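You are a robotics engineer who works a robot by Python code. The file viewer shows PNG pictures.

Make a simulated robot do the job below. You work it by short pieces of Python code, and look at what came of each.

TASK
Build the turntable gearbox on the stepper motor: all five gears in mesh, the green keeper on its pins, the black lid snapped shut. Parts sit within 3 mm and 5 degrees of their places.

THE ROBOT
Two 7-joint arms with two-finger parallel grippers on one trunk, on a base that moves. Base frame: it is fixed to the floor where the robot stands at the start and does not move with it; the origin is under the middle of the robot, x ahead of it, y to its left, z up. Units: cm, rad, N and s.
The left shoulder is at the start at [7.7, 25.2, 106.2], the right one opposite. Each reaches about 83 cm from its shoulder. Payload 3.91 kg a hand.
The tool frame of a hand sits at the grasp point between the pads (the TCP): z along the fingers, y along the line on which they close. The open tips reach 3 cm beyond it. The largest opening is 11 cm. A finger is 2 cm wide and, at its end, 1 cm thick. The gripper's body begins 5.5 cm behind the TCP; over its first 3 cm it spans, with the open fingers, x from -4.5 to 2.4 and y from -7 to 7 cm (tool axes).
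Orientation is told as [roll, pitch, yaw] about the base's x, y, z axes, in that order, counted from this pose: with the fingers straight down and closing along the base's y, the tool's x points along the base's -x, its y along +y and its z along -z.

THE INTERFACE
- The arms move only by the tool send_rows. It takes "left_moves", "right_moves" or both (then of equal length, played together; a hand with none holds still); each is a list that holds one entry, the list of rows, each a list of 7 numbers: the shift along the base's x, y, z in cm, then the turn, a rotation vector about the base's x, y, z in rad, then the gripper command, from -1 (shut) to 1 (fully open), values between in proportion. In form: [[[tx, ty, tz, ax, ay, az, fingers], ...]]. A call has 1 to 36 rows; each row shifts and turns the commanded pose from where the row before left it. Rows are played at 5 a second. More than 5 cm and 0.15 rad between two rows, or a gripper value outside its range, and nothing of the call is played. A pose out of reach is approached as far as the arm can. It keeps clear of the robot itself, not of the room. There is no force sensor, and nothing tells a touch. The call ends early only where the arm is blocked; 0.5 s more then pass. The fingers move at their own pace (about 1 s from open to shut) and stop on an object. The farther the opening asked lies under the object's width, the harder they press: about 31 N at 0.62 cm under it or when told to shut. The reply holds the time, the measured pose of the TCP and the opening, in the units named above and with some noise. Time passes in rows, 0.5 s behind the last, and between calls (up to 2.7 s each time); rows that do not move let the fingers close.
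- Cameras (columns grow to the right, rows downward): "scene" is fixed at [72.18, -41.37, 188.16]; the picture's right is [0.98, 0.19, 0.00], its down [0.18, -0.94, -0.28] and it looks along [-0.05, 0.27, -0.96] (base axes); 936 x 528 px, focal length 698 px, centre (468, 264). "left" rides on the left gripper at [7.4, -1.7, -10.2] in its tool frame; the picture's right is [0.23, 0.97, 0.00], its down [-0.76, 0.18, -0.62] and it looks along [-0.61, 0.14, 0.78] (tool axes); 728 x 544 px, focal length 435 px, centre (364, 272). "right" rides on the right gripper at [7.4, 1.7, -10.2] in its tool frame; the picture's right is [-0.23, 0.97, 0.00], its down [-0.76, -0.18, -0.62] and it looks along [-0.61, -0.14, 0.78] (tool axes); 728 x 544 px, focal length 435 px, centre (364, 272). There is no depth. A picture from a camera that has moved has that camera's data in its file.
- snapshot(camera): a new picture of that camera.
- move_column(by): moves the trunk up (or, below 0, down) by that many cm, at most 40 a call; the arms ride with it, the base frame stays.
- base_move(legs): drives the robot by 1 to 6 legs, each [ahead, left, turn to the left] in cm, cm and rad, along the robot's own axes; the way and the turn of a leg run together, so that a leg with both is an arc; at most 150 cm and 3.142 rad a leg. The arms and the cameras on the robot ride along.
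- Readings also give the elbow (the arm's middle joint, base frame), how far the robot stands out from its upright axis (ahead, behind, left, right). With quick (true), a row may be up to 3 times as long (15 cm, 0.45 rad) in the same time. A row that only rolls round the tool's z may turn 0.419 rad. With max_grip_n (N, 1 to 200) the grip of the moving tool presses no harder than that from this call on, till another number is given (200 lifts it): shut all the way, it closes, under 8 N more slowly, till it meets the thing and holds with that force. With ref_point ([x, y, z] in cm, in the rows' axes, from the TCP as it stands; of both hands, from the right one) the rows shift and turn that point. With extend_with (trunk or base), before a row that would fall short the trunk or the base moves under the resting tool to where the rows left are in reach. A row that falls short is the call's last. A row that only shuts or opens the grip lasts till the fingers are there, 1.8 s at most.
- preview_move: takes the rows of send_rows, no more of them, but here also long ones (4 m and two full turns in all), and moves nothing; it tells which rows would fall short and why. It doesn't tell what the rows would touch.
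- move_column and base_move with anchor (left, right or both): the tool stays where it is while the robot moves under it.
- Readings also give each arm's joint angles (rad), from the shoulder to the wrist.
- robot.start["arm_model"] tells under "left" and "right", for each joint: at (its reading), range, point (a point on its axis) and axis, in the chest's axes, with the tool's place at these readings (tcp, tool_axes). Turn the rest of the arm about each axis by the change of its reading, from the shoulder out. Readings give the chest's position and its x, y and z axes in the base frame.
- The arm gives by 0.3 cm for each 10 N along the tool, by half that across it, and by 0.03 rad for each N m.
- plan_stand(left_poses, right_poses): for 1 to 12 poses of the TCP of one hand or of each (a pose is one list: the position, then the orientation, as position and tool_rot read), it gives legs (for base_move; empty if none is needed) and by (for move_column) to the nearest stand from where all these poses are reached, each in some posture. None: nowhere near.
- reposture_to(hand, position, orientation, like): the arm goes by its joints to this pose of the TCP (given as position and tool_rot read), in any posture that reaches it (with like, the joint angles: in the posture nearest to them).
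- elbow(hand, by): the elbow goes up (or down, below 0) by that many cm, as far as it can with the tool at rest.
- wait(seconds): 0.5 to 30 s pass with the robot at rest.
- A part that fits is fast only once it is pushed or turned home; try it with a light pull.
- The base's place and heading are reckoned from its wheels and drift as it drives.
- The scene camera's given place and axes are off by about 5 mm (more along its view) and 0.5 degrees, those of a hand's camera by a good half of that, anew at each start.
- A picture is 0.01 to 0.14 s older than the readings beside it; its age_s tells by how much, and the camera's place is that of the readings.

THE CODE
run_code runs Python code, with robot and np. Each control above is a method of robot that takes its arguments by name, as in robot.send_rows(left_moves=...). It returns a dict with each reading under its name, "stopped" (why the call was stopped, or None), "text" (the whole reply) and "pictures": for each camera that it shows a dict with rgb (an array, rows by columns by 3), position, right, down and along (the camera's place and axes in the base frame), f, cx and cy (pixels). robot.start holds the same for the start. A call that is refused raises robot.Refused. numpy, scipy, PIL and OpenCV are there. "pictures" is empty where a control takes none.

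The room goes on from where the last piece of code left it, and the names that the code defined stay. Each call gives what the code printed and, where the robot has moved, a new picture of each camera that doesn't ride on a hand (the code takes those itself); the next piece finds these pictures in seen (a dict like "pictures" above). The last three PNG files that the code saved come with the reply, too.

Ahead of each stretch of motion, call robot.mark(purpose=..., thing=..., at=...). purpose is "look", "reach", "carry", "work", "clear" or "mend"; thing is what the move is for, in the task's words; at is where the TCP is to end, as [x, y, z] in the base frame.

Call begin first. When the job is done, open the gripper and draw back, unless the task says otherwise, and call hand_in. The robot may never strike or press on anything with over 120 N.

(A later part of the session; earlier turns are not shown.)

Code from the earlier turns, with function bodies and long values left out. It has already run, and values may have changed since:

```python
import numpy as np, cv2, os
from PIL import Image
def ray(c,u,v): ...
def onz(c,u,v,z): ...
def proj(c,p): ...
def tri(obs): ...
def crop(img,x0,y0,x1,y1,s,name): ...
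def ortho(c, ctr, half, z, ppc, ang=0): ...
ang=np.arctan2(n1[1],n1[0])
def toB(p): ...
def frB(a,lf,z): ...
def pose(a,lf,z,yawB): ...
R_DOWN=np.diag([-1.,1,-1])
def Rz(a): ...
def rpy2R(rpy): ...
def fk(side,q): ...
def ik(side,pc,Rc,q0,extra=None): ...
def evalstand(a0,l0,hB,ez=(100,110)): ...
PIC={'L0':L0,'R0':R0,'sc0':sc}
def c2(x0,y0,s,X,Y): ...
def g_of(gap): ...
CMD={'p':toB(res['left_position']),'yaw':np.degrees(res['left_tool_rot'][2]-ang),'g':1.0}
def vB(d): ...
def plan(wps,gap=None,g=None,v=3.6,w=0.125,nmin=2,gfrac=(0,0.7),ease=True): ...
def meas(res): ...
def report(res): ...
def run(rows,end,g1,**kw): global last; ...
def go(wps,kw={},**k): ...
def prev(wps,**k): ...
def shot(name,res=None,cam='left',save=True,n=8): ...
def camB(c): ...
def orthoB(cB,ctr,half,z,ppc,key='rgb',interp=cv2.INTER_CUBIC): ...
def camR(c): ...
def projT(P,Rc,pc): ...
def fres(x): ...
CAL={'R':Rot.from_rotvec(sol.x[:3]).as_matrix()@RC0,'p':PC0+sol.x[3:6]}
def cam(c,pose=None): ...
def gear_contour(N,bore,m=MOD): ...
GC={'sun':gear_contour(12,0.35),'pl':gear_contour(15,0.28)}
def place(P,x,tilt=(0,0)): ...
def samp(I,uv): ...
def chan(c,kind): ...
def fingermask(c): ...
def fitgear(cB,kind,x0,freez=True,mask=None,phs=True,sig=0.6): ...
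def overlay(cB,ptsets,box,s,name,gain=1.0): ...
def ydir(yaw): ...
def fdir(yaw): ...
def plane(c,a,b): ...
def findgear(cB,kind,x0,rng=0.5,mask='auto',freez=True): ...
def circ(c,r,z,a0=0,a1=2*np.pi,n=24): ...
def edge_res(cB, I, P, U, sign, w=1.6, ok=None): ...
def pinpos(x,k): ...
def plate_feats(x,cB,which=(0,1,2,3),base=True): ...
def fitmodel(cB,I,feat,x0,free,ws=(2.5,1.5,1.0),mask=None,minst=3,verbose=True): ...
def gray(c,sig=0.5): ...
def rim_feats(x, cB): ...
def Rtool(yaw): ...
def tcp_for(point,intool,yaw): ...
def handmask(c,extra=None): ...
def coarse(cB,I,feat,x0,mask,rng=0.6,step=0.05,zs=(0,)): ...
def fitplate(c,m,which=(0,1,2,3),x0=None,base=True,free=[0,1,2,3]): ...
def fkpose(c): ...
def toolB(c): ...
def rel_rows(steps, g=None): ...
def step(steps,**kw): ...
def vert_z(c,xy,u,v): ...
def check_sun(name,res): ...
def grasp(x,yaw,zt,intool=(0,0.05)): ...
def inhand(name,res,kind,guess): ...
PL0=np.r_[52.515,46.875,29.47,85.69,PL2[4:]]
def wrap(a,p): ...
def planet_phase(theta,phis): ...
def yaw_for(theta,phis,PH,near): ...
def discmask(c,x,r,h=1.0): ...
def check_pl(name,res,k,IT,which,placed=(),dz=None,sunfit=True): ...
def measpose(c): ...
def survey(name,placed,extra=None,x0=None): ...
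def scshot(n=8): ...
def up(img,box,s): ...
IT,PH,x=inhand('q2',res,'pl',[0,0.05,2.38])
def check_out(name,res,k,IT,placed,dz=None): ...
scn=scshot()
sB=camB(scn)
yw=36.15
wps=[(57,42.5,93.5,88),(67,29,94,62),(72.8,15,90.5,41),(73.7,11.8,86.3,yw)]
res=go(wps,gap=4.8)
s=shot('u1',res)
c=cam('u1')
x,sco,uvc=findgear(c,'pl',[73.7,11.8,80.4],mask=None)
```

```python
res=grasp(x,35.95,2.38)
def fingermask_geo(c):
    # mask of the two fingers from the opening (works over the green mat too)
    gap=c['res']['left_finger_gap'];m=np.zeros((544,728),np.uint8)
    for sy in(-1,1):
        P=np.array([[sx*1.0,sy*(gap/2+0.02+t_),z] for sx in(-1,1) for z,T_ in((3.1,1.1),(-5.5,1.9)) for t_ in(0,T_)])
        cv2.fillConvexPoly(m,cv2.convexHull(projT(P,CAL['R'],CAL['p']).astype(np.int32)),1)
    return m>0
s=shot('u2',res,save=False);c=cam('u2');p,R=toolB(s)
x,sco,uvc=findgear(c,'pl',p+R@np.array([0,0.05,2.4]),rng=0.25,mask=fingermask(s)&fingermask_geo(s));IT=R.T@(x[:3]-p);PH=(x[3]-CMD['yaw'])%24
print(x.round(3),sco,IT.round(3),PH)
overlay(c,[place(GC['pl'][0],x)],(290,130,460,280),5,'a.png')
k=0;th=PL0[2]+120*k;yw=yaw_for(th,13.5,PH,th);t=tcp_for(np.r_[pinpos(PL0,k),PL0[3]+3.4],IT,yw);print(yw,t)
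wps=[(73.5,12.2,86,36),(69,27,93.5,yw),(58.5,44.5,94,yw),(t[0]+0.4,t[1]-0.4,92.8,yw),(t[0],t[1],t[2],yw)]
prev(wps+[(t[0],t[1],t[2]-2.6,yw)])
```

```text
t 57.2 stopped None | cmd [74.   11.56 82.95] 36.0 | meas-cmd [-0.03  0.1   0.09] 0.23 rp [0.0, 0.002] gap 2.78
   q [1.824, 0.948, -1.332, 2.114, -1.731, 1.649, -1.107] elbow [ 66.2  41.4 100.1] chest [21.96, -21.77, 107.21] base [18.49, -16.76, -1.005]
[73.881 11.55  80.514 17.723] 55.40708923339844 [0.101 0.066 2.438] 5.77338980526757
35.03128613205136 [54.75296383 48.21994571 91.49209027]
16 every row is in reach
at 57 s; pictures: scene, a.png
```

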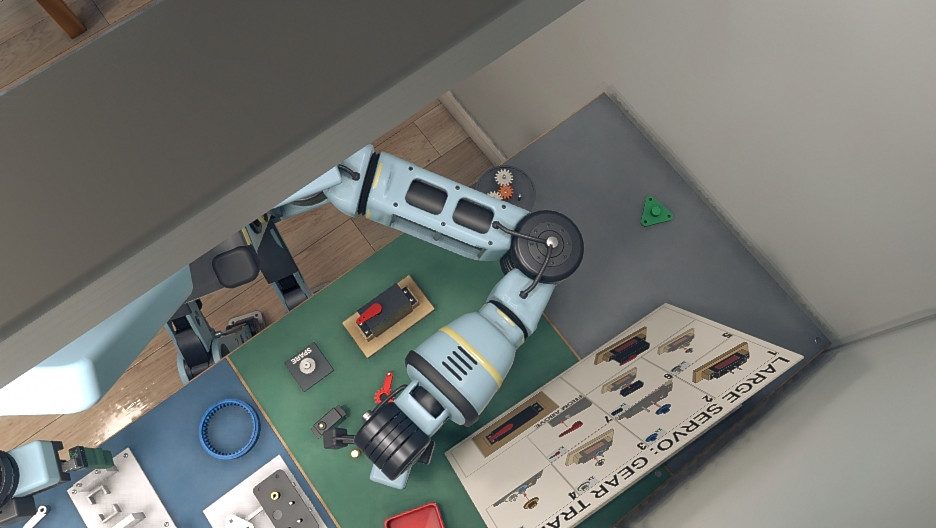

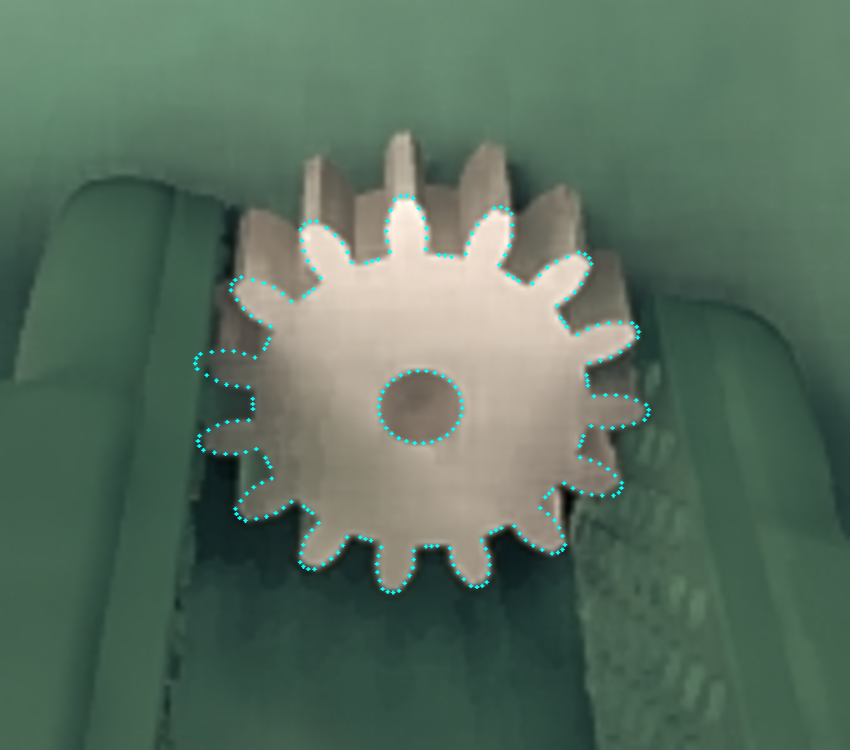

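```python
robot.mark(purpose='carry',thing='white planet gear',at=[float(v) for v in frB(t[0],t[1],t[2]-2.4)])
res=go(wps,v=3.3)
def pintop_feats(x,ks): return [circ(pinpos(x,k),x[6],x[3]+x[4])+(0,) for k in ks]
def check_in(name,res,k,IT,placed,dz=None):
    s=shot(name,res,save=False);c=cam(name);p,R=toolB(s);fm=fingermask(s)
    x,sco,uvc=findgear(c,'pl',p+R@IT,rng=0.15);it=R.T@(x[:3]-p)
    print('held',x.round(3),round(sco,1),'in tool',it.round(3),'phase-yaw',round((x[3]-CMD['yaw'])%24,2))
    hm=discmask(c,x,1.56);m=handmask(s)|hm;x0=PL0.copy()
    if dz is not None: x0[3]=x[2]-dz
    for j in placed: m|=discmask(c,np.r_[pinpos(x0,j),x0[3]+1.0],1.6)
    X=fitplate(c,m,which=(),x0=x0,free=[0,1,3])
    xs,sco,_=findgear(c,'sun',np.r_[X[:2],X[3]+1.0],rng=0.1,mask=fm|hm,freez=False);print('sun',xs.round(3),round(sco,1))
    G=[]
    for j in placed:
        g_,sco,_=findgear(c,'pl',np.r_[pinpos(X,j),X[3]+1.0],rng=0.1,mask=fm|hm,freez=False);G.append(g_)
        print('planet',j,g_.round(3),round(sco,1),'angle',round((np.degrees(np.arctan2(*(g_[:2]-X[:2])[::-1]))-120*j)%360,2),'r',np.linalg.norm(g_[:2]-X[:2]).round(3))
    Xp=fitmodel(c,gray(c),lambda x:pintop_feats(x,placed),X,[2],ws=(2,1.2),minst=2,verbose=False);print('rot by pin tops',Xp[2].round(2))
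    X[2]=0.5*Xp[2]+0.5*np.mean([(np.degrees(np.arctan2(*(g_[:2]-X[:2])[::-1]))-120*j)%360 for g_,j in zip(G,placed)]);print('plate',X[:4].round(3))
    d=pinpos(X,k)-x[:2];dph=wrap(planet_phase(X[2]+120*k,xs[3])-x[3],24)
    print('pin - gear',d.round(3),'phase to go',round(dph,2),'top above plate',round(x[2]-X[3],3))
    overlay(c,[f[0] for f in plate_feats(X,c,base=False)+rim_feats(X,c)]+[place(GC['sun'][0],xs)]+[place(GC['pl'][0],g_) for g_ in G],(220,0,540,320),4,'a.png',1.1)
    return X,x,xs,d,dph
X,x,xs,d,dph=check_in('u3',res,0,IT,(1,2))
```

```text
t 60.9 stopped None | cmd [54.75 48.22 91.49] 35.0 | meas-cmd [0.05 0.15 0.02] 0.12 rp [0.003, 0.002] gap 2.78
   q [2.082, 2.384, -1.386, 2.337, -1.438, 1.651, -2.3] elbow [ 24.3  52.5 107.6] chest [21.97, -21.84, 107.12] base [18.49, -16.76, -1.005]
held [54.567 48.073 89.311 15.04 ] 22.6 in tool [ 0.236 -0.014  2.181] phase-yaw 4.01
  n 118 / 240 rms 0.18 sd [0.002 0.002 0.003]
sun [52.634 46.865 86.625 13.199] 65.2
planet 1 [50.553 48.128 86.625 15.764] 80.5 angle 27.87 r 2.429
planet 2 [52.558 44.438 86.625 16.659] 92.9 angle 28.76 r 2.398
rot by pin tops 28.06
plate [52.61  46.836 28.188 85.625]
pin - gear [ 0.184 -0.089] phase to go 1.14 top above plate 3.686
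at 61 s; pictures: scene, a.png
```

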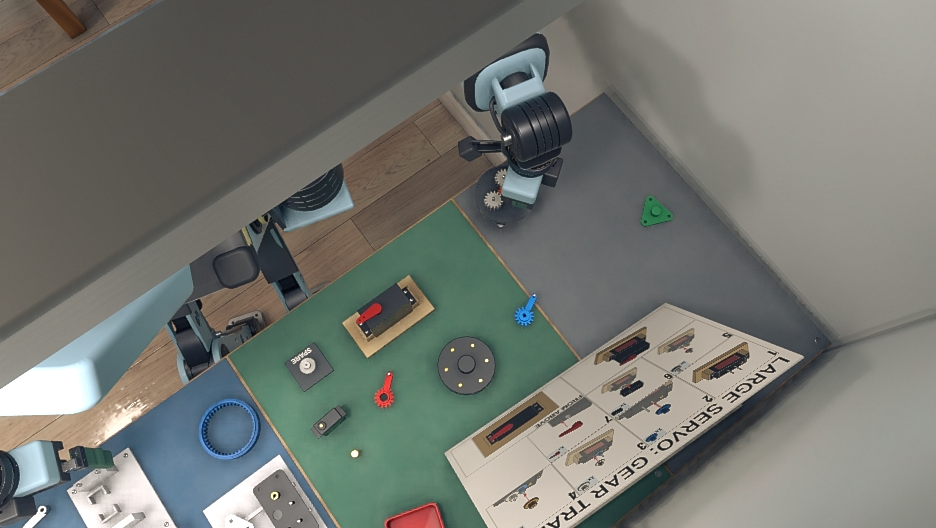

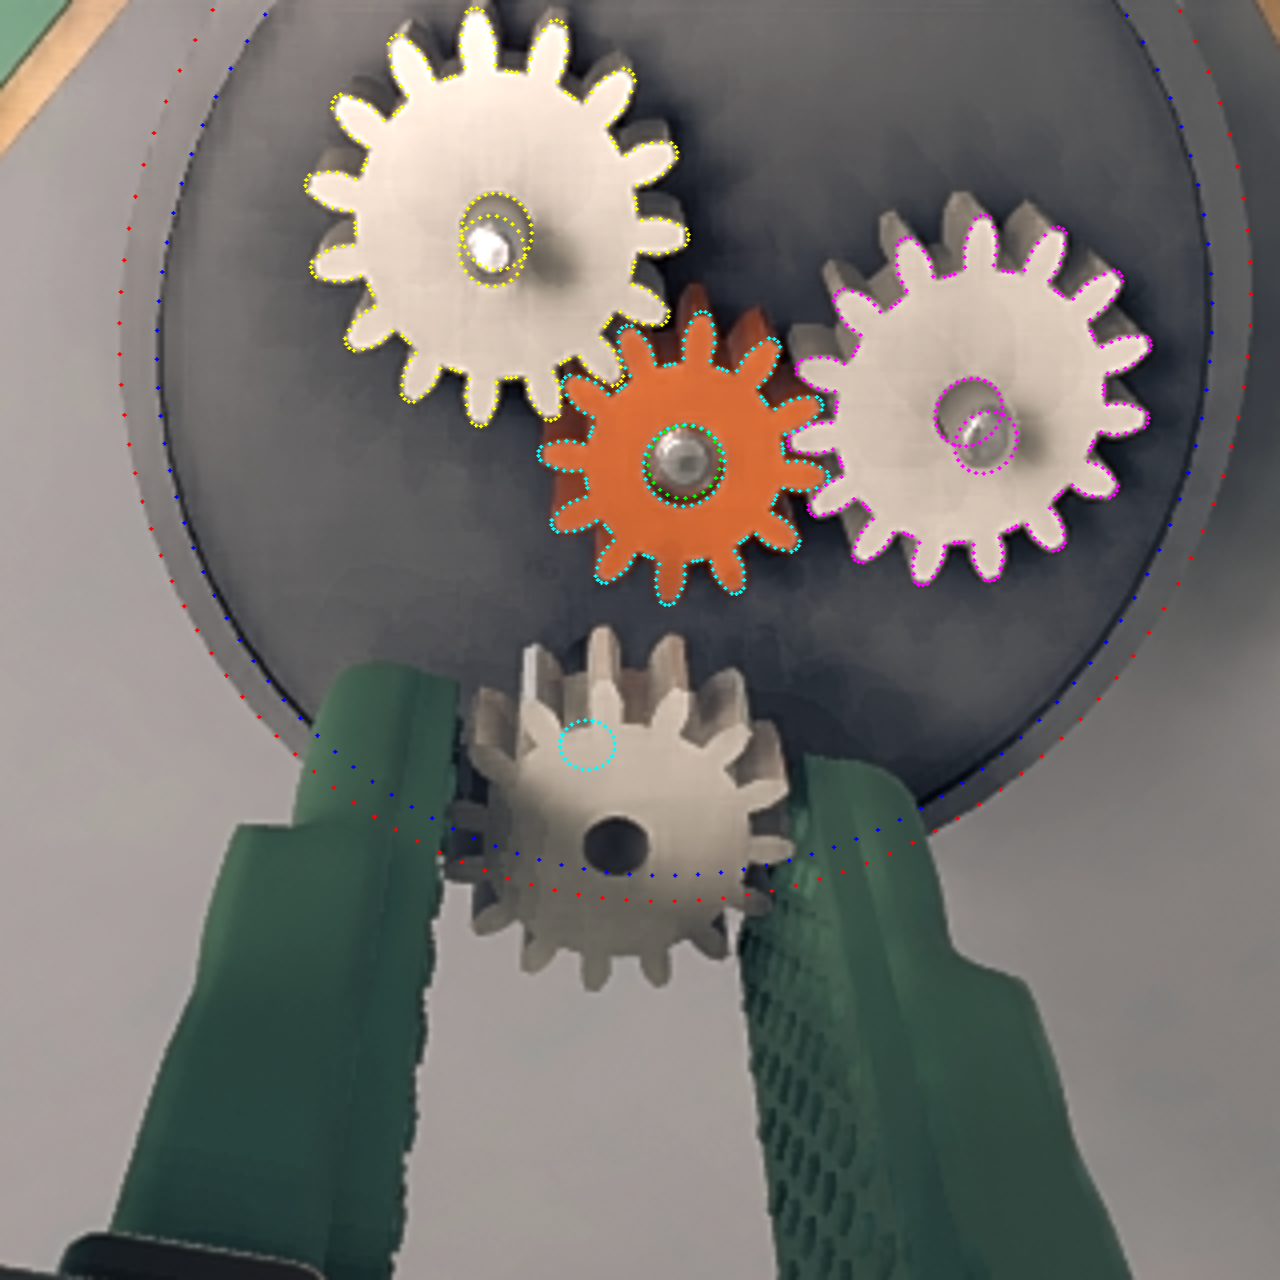

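```python
def held_x(IT,PH): return np.r_[CMD['p']+Rtool(CMD['yaw'])@IT,(CMD['yaw']+PH)%24]
xh=held_x(IT,PH);d=pinpos(X,0)-xh[:2];dph=wrap(planet_phase(X[2],xs[3])-xh[3],24);print(d,dph,xh[2]-X[3])
PL0[:4]=X[:4]
res=step([(d[0],d[1],-0.15,dph),(0,0,-0.28,0),(0,0,-0.34,0),(0,0,-0.36,0)])
X,x,xs,d,dph=check_in('u4',res,0,IT,(1,2))
xh=held_x(IT,PH);d=pinpos(X,0)-xh[:2];dph=wrap(planet_phase(X[2],xs[3])-xh[3],24);print(d,dph,xh[2]-X[3])
```

```text
[ 0.11947819 -0.23219273] -0.6265715934030993 3.4293588745390196
t 62.1 stopped None | cmd [54.87 47.99 90.36] 34.4 | meas-cmd [0.07 0.17 0.03] 0.23 rp [0.003, 0.003] gap 2.78
   q [2.077, 2.381, -1.426, 2.349, -1.468, 1.62, -2.299] elbow [ 24.6  52.3 107.8] chest [22.0, -21.82, 107.12] base [18.49, -16.76, -1.005]
held [54.744 47.973 87.956 16.173] 30.7 in tool [0.114 0.061 2.406] phase-yaw 5.77
  n 120 / 240 rms 0.20 sd [0.002 0.002 0.003]
sun [52.637 46.885 86.612 13.047] 65.5
planet 1 [50.558 48.151 86.612 15.63 ] 80.6 angle 27.67 r 2.435
planet 2 [52.554 44.458 86.612 16.499] 93.5 angle 28.52 r 2.392
rot by pin tops 27.87
plate [52.615 46.849 27.984 85.612]
pin - gear [0.017 0.016] phase to go -0.24 top above plate 2.344
[0.00969681 0.00402976] -0.24437420900957818 2.312651699947608
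at 62 s; pictures: scene, a.png
```

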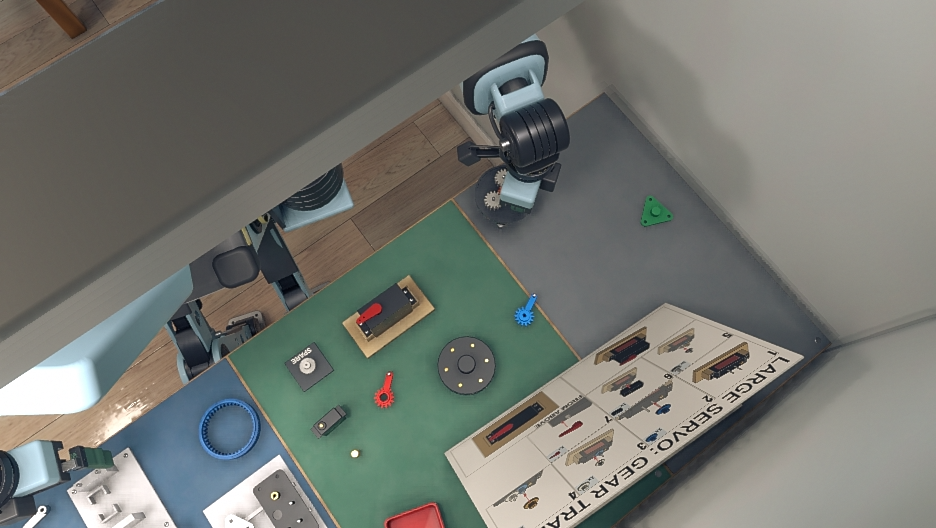

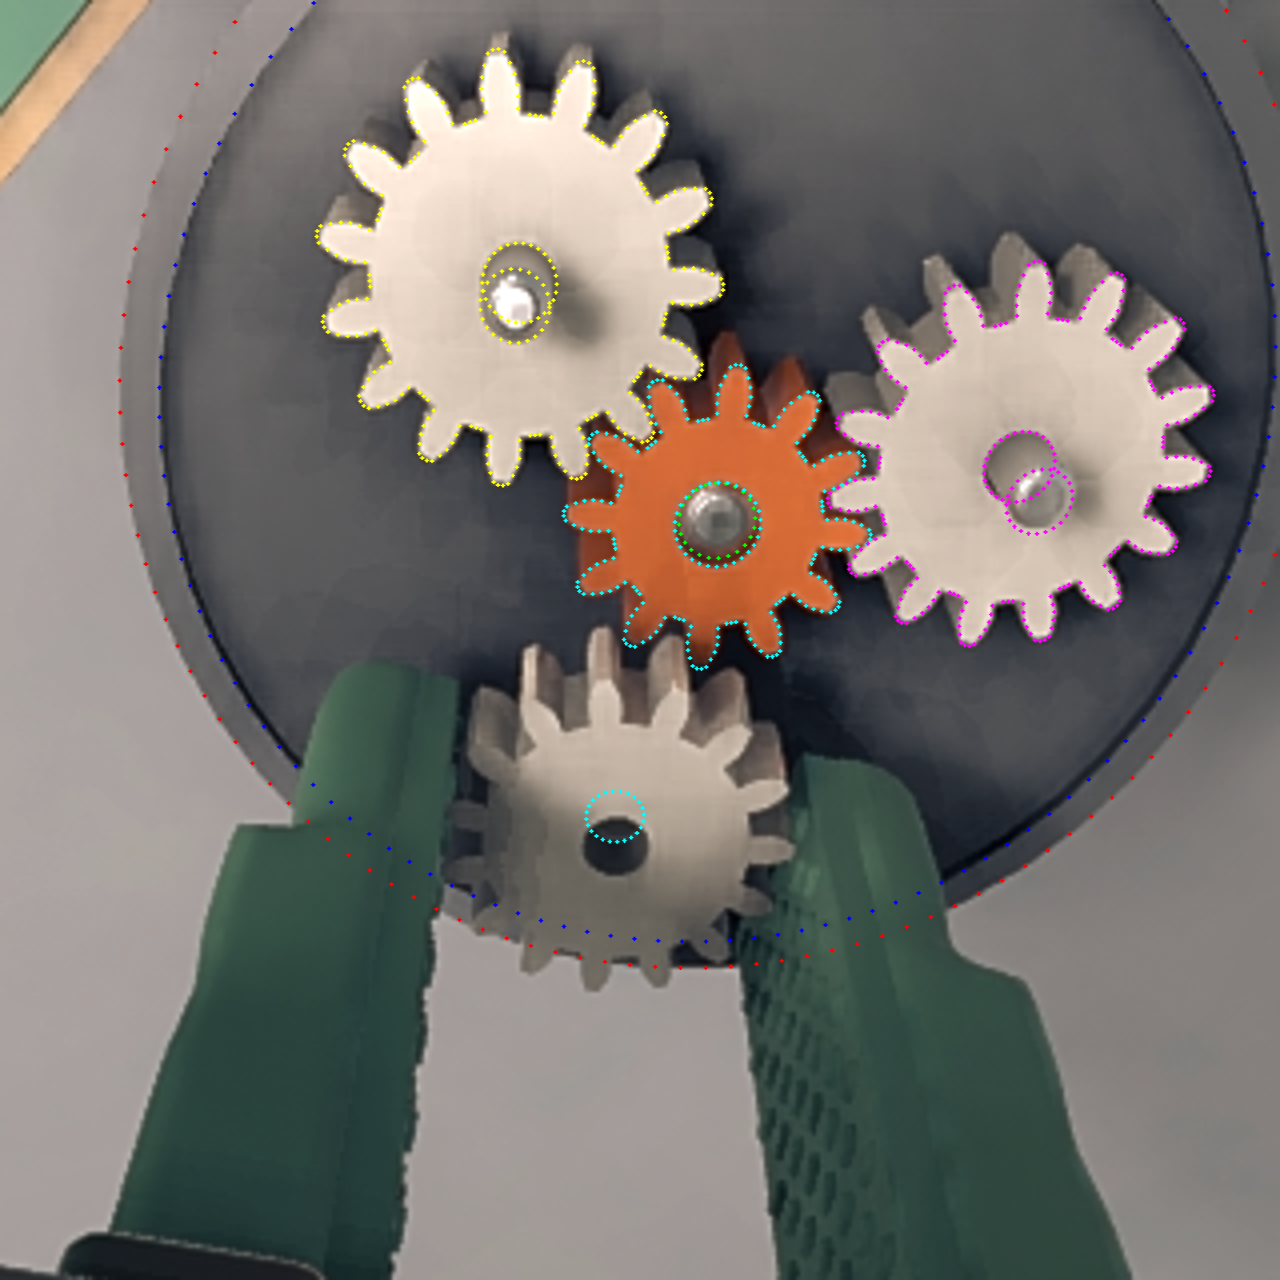

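```python
PL0[:4]=X[:4]
res=step([(0.01,0.0,-0.3,-0.24),(0,0,-0.36,0),(0,0,-0.38,0),(0,0,-0.28,0)])
X,x,xs,d,dph=check_in('u5',res,0,IT,(1,2),dz=1.1)
```

```text
t 63.2 stopped None | cmd [54.88 47.99 89.04] 34.2 | meas-cmd [0.   0.01 0.15] -0.1 rp [0.003, -0.002] gap 2.77
   q [2.073, 2.382, -1.47, 2.354, -1.499, 1.581, -2.306] elbow [ 24.4  52.4 107.9] chest [21.84, -21.74, 107.11] base [18.49, -16.76, -1.005]
held [54.763 47.98  86.621 15.865] 42.2 in tool [0.103 0.06  2.421] phase-yaw 5.7
  n 140 / 240 rms 0.21 sd [0.001 0.001 0.002]
sun [52.674 46.904 86.579 12.711] 73.9
planet 1 [50.603 48.18  86.579 15.232] 85.8 angle 27.25 r 2.435
planet 2 [52.574 44.48  86.579 16.105] 101.9 angle 28.13 r 2.384
rot by pin tops 27.56
plate [52.652 46.862 27.624 85.579]
pin - gear [0.041 0.009] phase to go -0.31 top above plate 1.042
at 63 s; pictures: scene, a.png
```

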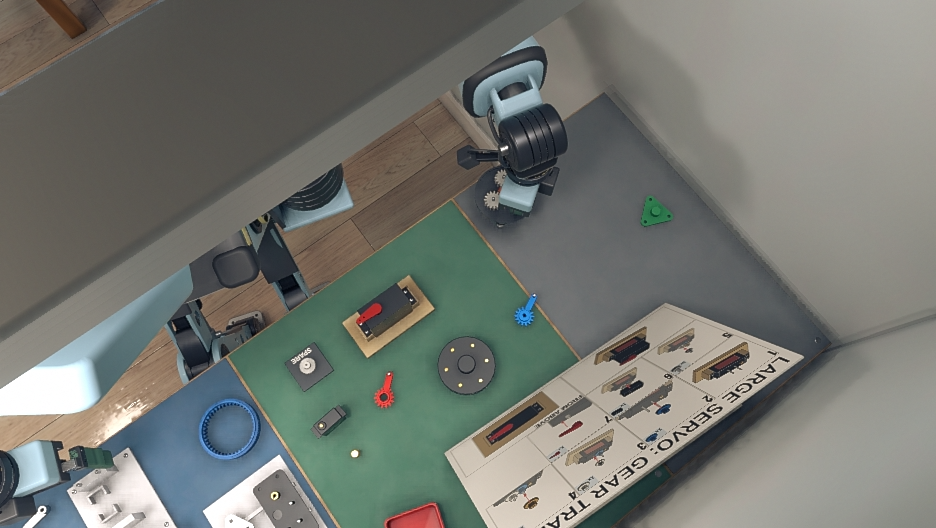

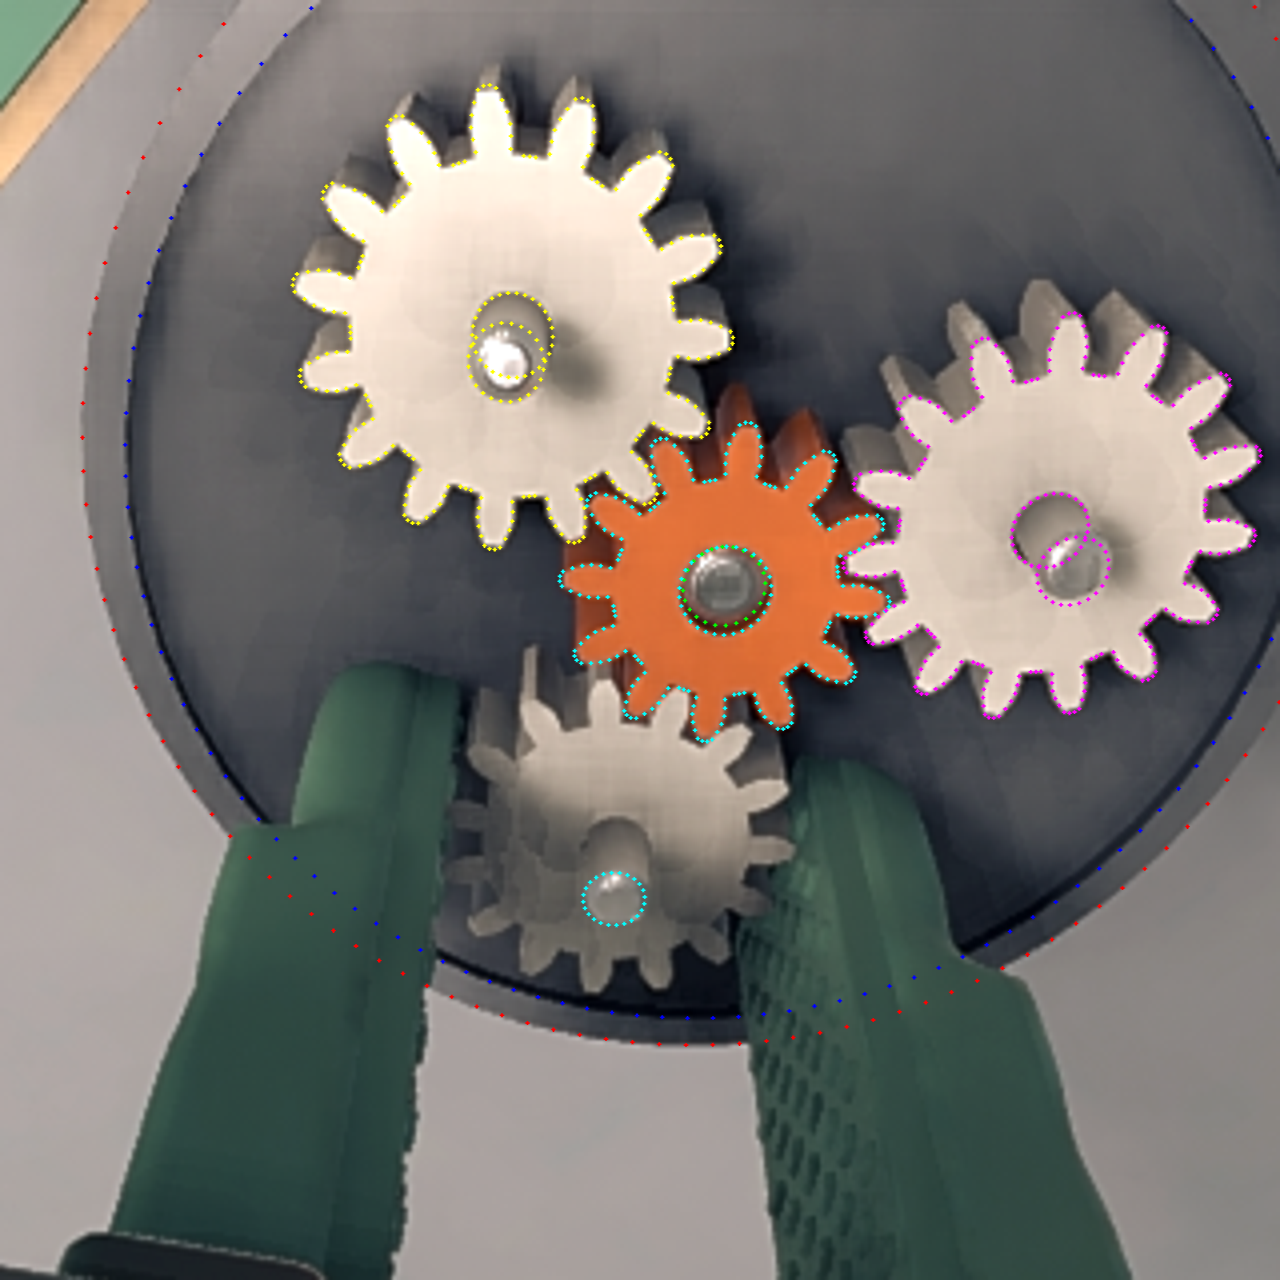

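```python
robot.mark(purpose='clear',thing='white planet gear',at=[float(v) for v in frB(CMD['p'][0],CMD['p'][1],92.2)])
res=step([(0,0,0,0,g_of(3.8)),(0,0,0.9,0),(0,0,2.3,0)])
s=shot('u6',res,save=False);PL0[:2]=X[:2];PL0[2]=28.0
X,xs,pls=survey('u6',(0,1,2))
crop(s['rgb'],230,0,530,250,4,'a.png')
rr=shot('r3',res,cam='right',save=False)
A=up(rr['rgb'],(515,0,700,80),7);B=up(PIC['R0']['rgb'],(0,115,185,245),7)
Image.fromarray(np.vstack([A,B])).save('b.png')
scn=scshot();crop(scn['rgb'],180,380,290,480,10,'c.png')
```

```text
t 64.4 stopped None | cmd [54.88 47.99 92.24] 34.2 | meas-cmd [ 0.04 -0.09  0.1 ] -0.16 rp [0.003, -0.002] gap 3.73
   q [2.066, 2.379, -1.346, 2.344, -1.414, 1.662, -2.304] elbow [ 24.7  52.4 108. ] chest [21.98, -21.83, 107.0] base [18.49, -16.76, -1.005]
  n 149 / 240 rms 0.16 sd [0.002 0.002 0.    0.003]
plate [52.794 46.832 28.    85.851]
sun [52.851 46.919 86.683 11.585] 67.8 h 0.83
planet 0 [54.959 47.944 86.8   14.761] 57.5 h 0.95 off pin [ 0.02 -0.03] phase err -2.37
planet 1 [50.784 48.209 86.795 14.01 ] 84.0 h 0.94 off pin [0.05 0.09] phase err -3.12
planet 2 [52.684 44.458 86.804 14.958] 96.0 h 0.95 off pin [-0.03  0.05] phase err -2.17
at 64 s; pictures: scene, a.png, b.png, c.png
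```

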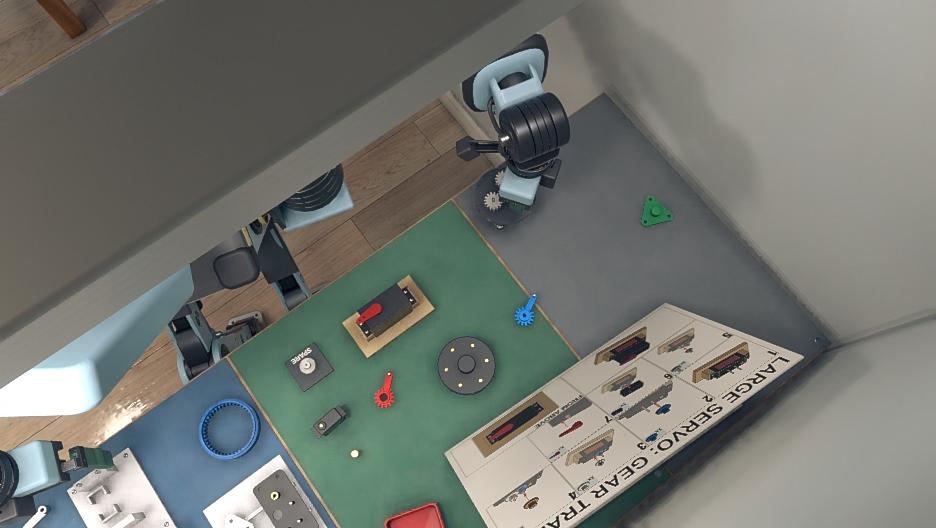

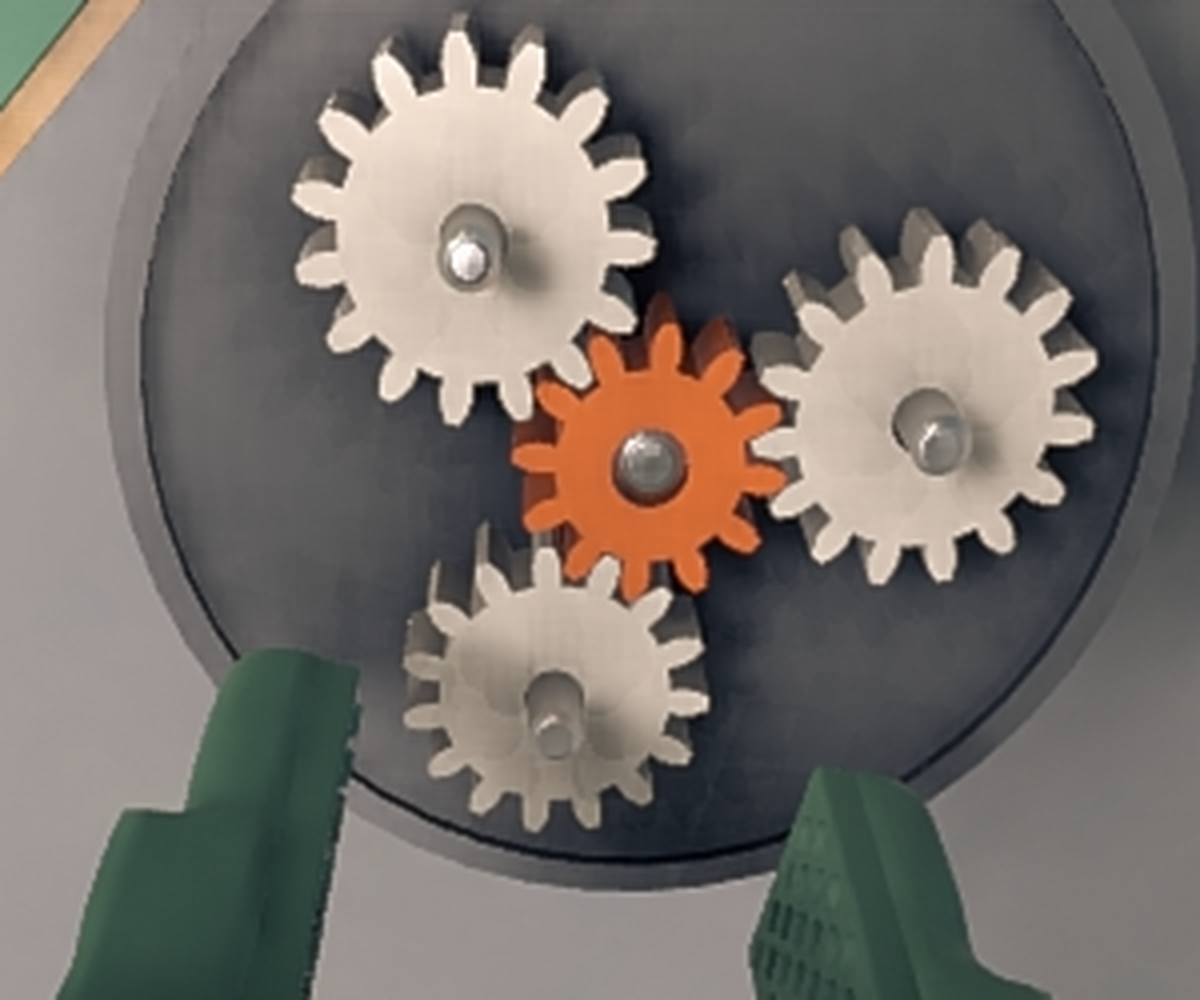

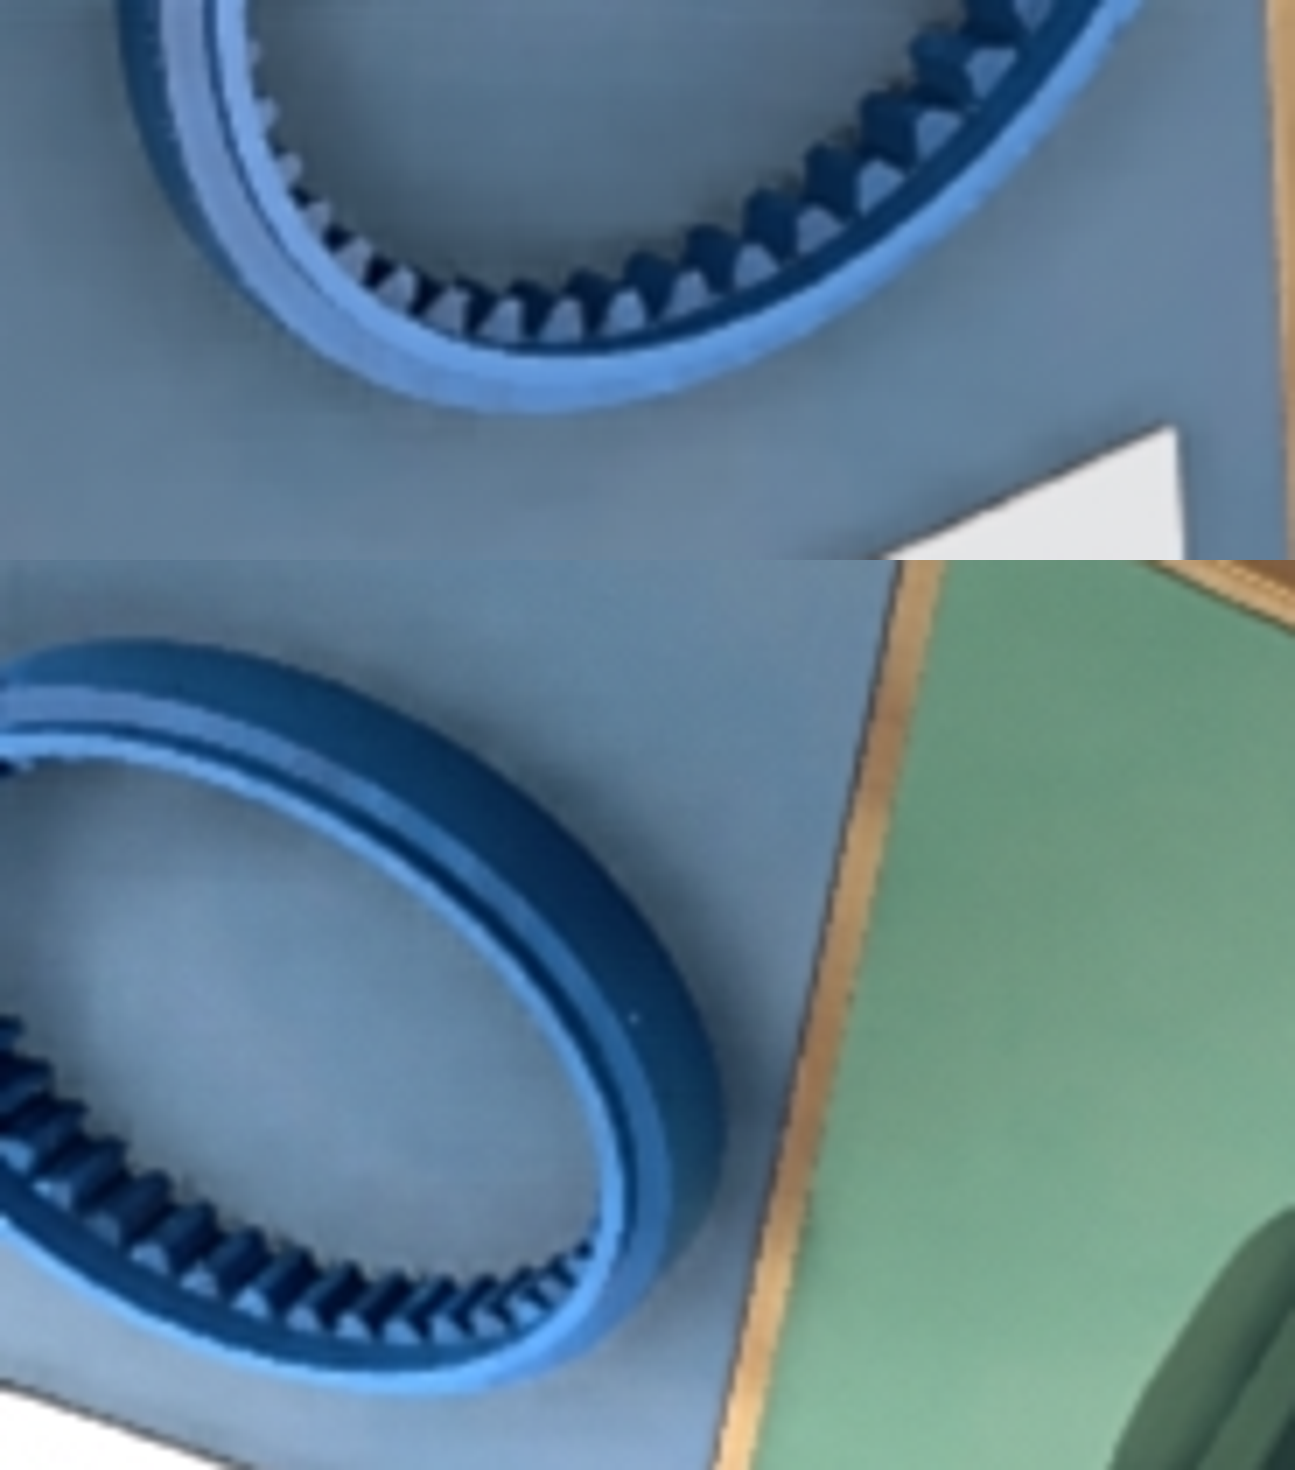

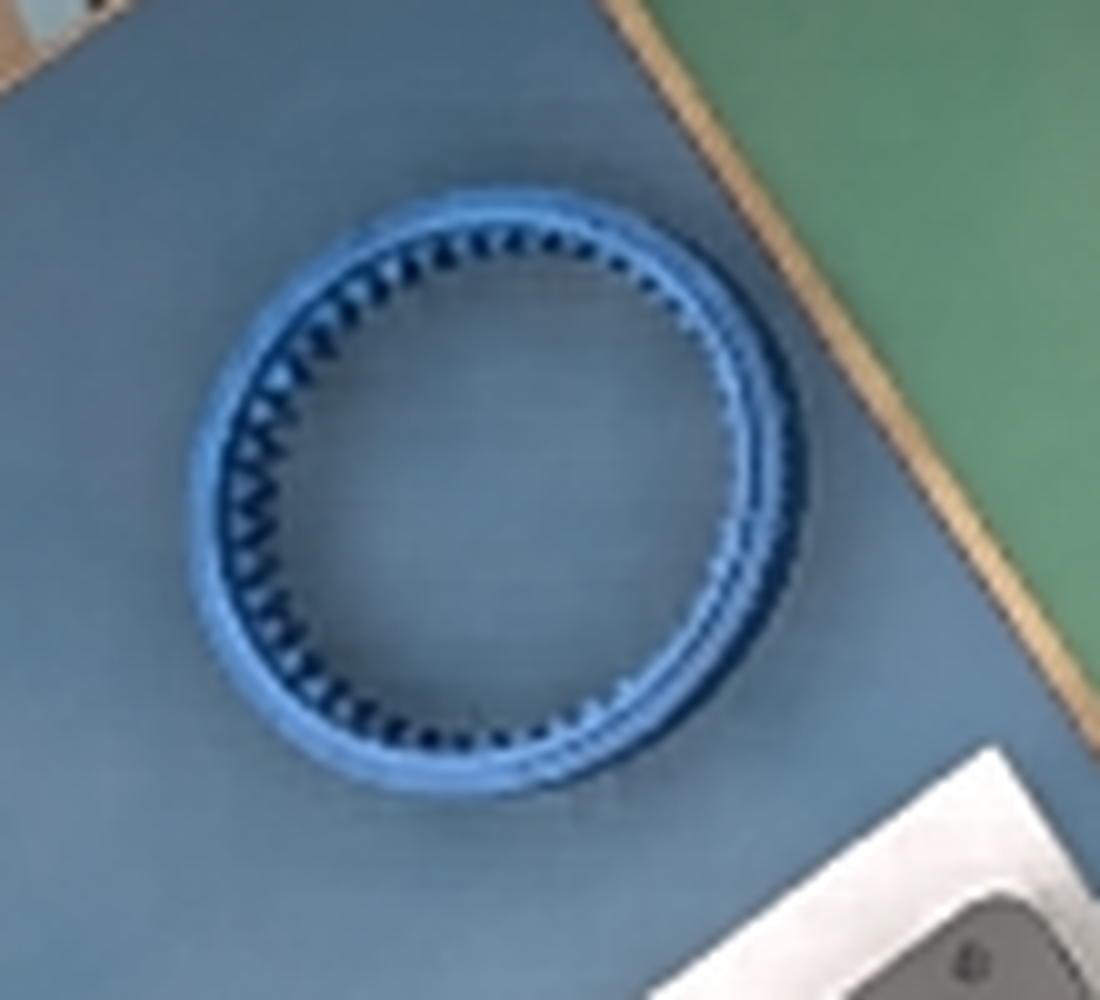

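```python
PL0[:3]=[52.75,46.85,26.7]
sB=camB(scn);rc=onz(sB,*c2(180,380,10,487,492),80.9);print(rc.round(2),toB(res['right_position']).round(1),toB(res['right_elbow']).round(1))
RC=rc[:2]+[0.45,-0.2]
for yw in(-55,-30):
    wps=[(60,43,94.5,30),(68,24,96,0),(62,2,94,yw+8),(RC[0],RC[1],88.5,yw)]
    prev(wps+[(RC[0],RC[1],82.8,yw)],gap=11)
for k_,(a,lf,z,y) in {'ring':(RC[0],RC[1],83,-55),'ringUp':(RC[0],RC[1],89,-55)}.items():
    C=np.array(res['chest position']);CA=np.array(res['chest axes']).T
    q,err=ik('left',CA.T@(frB(a,lf,z)-C),CA.T@Rz(np.radians(y)+ang)@R_DOWN,np.array([1.8,0.3,-1.3,2.1,-1.7,1.6,-1.8]))
    print(k_,q.round(2),err,[toB(C+CA@p).round(1) for p in fk('left',q)[2][[3,5]]])
```

```text
[55.72 -7.74 80.9 ] [ 52.9 -23.6 102.3] [ 48.8 -51.  107.2]
22 every row is in reach
21 every row is in reach
ring [ 1.87  0.23 -1.48  2.18 -1.77  1.74 -1.92] 4.342907635382824e-06 [array([71.2, 18.6, 97.3]), array([ 56.2,  -7.9, 102. ])]
ringUp [ 1.96  0.21 -1.36  2.18 -1.61  1.81 -1.88] 5.4938466532370705e-06 [array([ 71.8,  17.7, 100.8]), array([ 56.2,  -7.9, 108. ])]
at 64 s; pictures: scene
```

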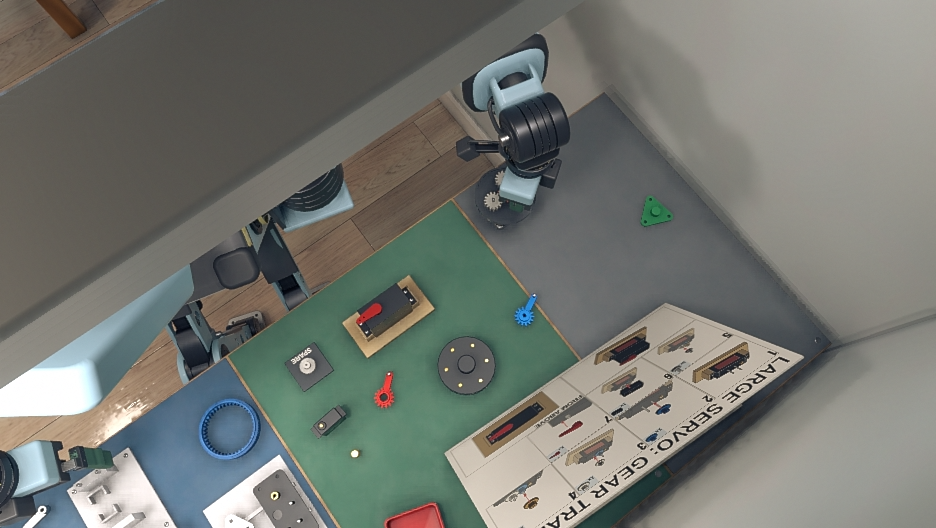

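```python
yw=-50
robot.mark(purpose='reach',thing='blue ring gear',at=[float(v) for v in frB(RC[0],RC[1],83)])
res=go([(60,43,94.5,30),(67,24,95.5,0),(61.5,2,93,yw+8),(RC[0]+0.3,RC[1]+0.5,88,yw)],gap=11)
s=shot('g1',res);c=cam('g1')
crop(s['rgb'],240,40,510,290,5,'a.png')
```

```text
t 68.7 stopped None | cmd [56.47 -7.44 88.  ] -50.0 | meas-cmd [-0.03 -0.01  0.05] 0.07 rp [0.002, 0.005] gap 10.83
   q [2.025, 0.241, -1.447, 2.194, -1.599, 1.716, -1.803] elbow [ 72.   18.6 102.8] chest [22.03, -21.8, 107.08] base [18.49, -16.76, -1.005]
at 69 s; pictures: scene, g1.png, a.png
```

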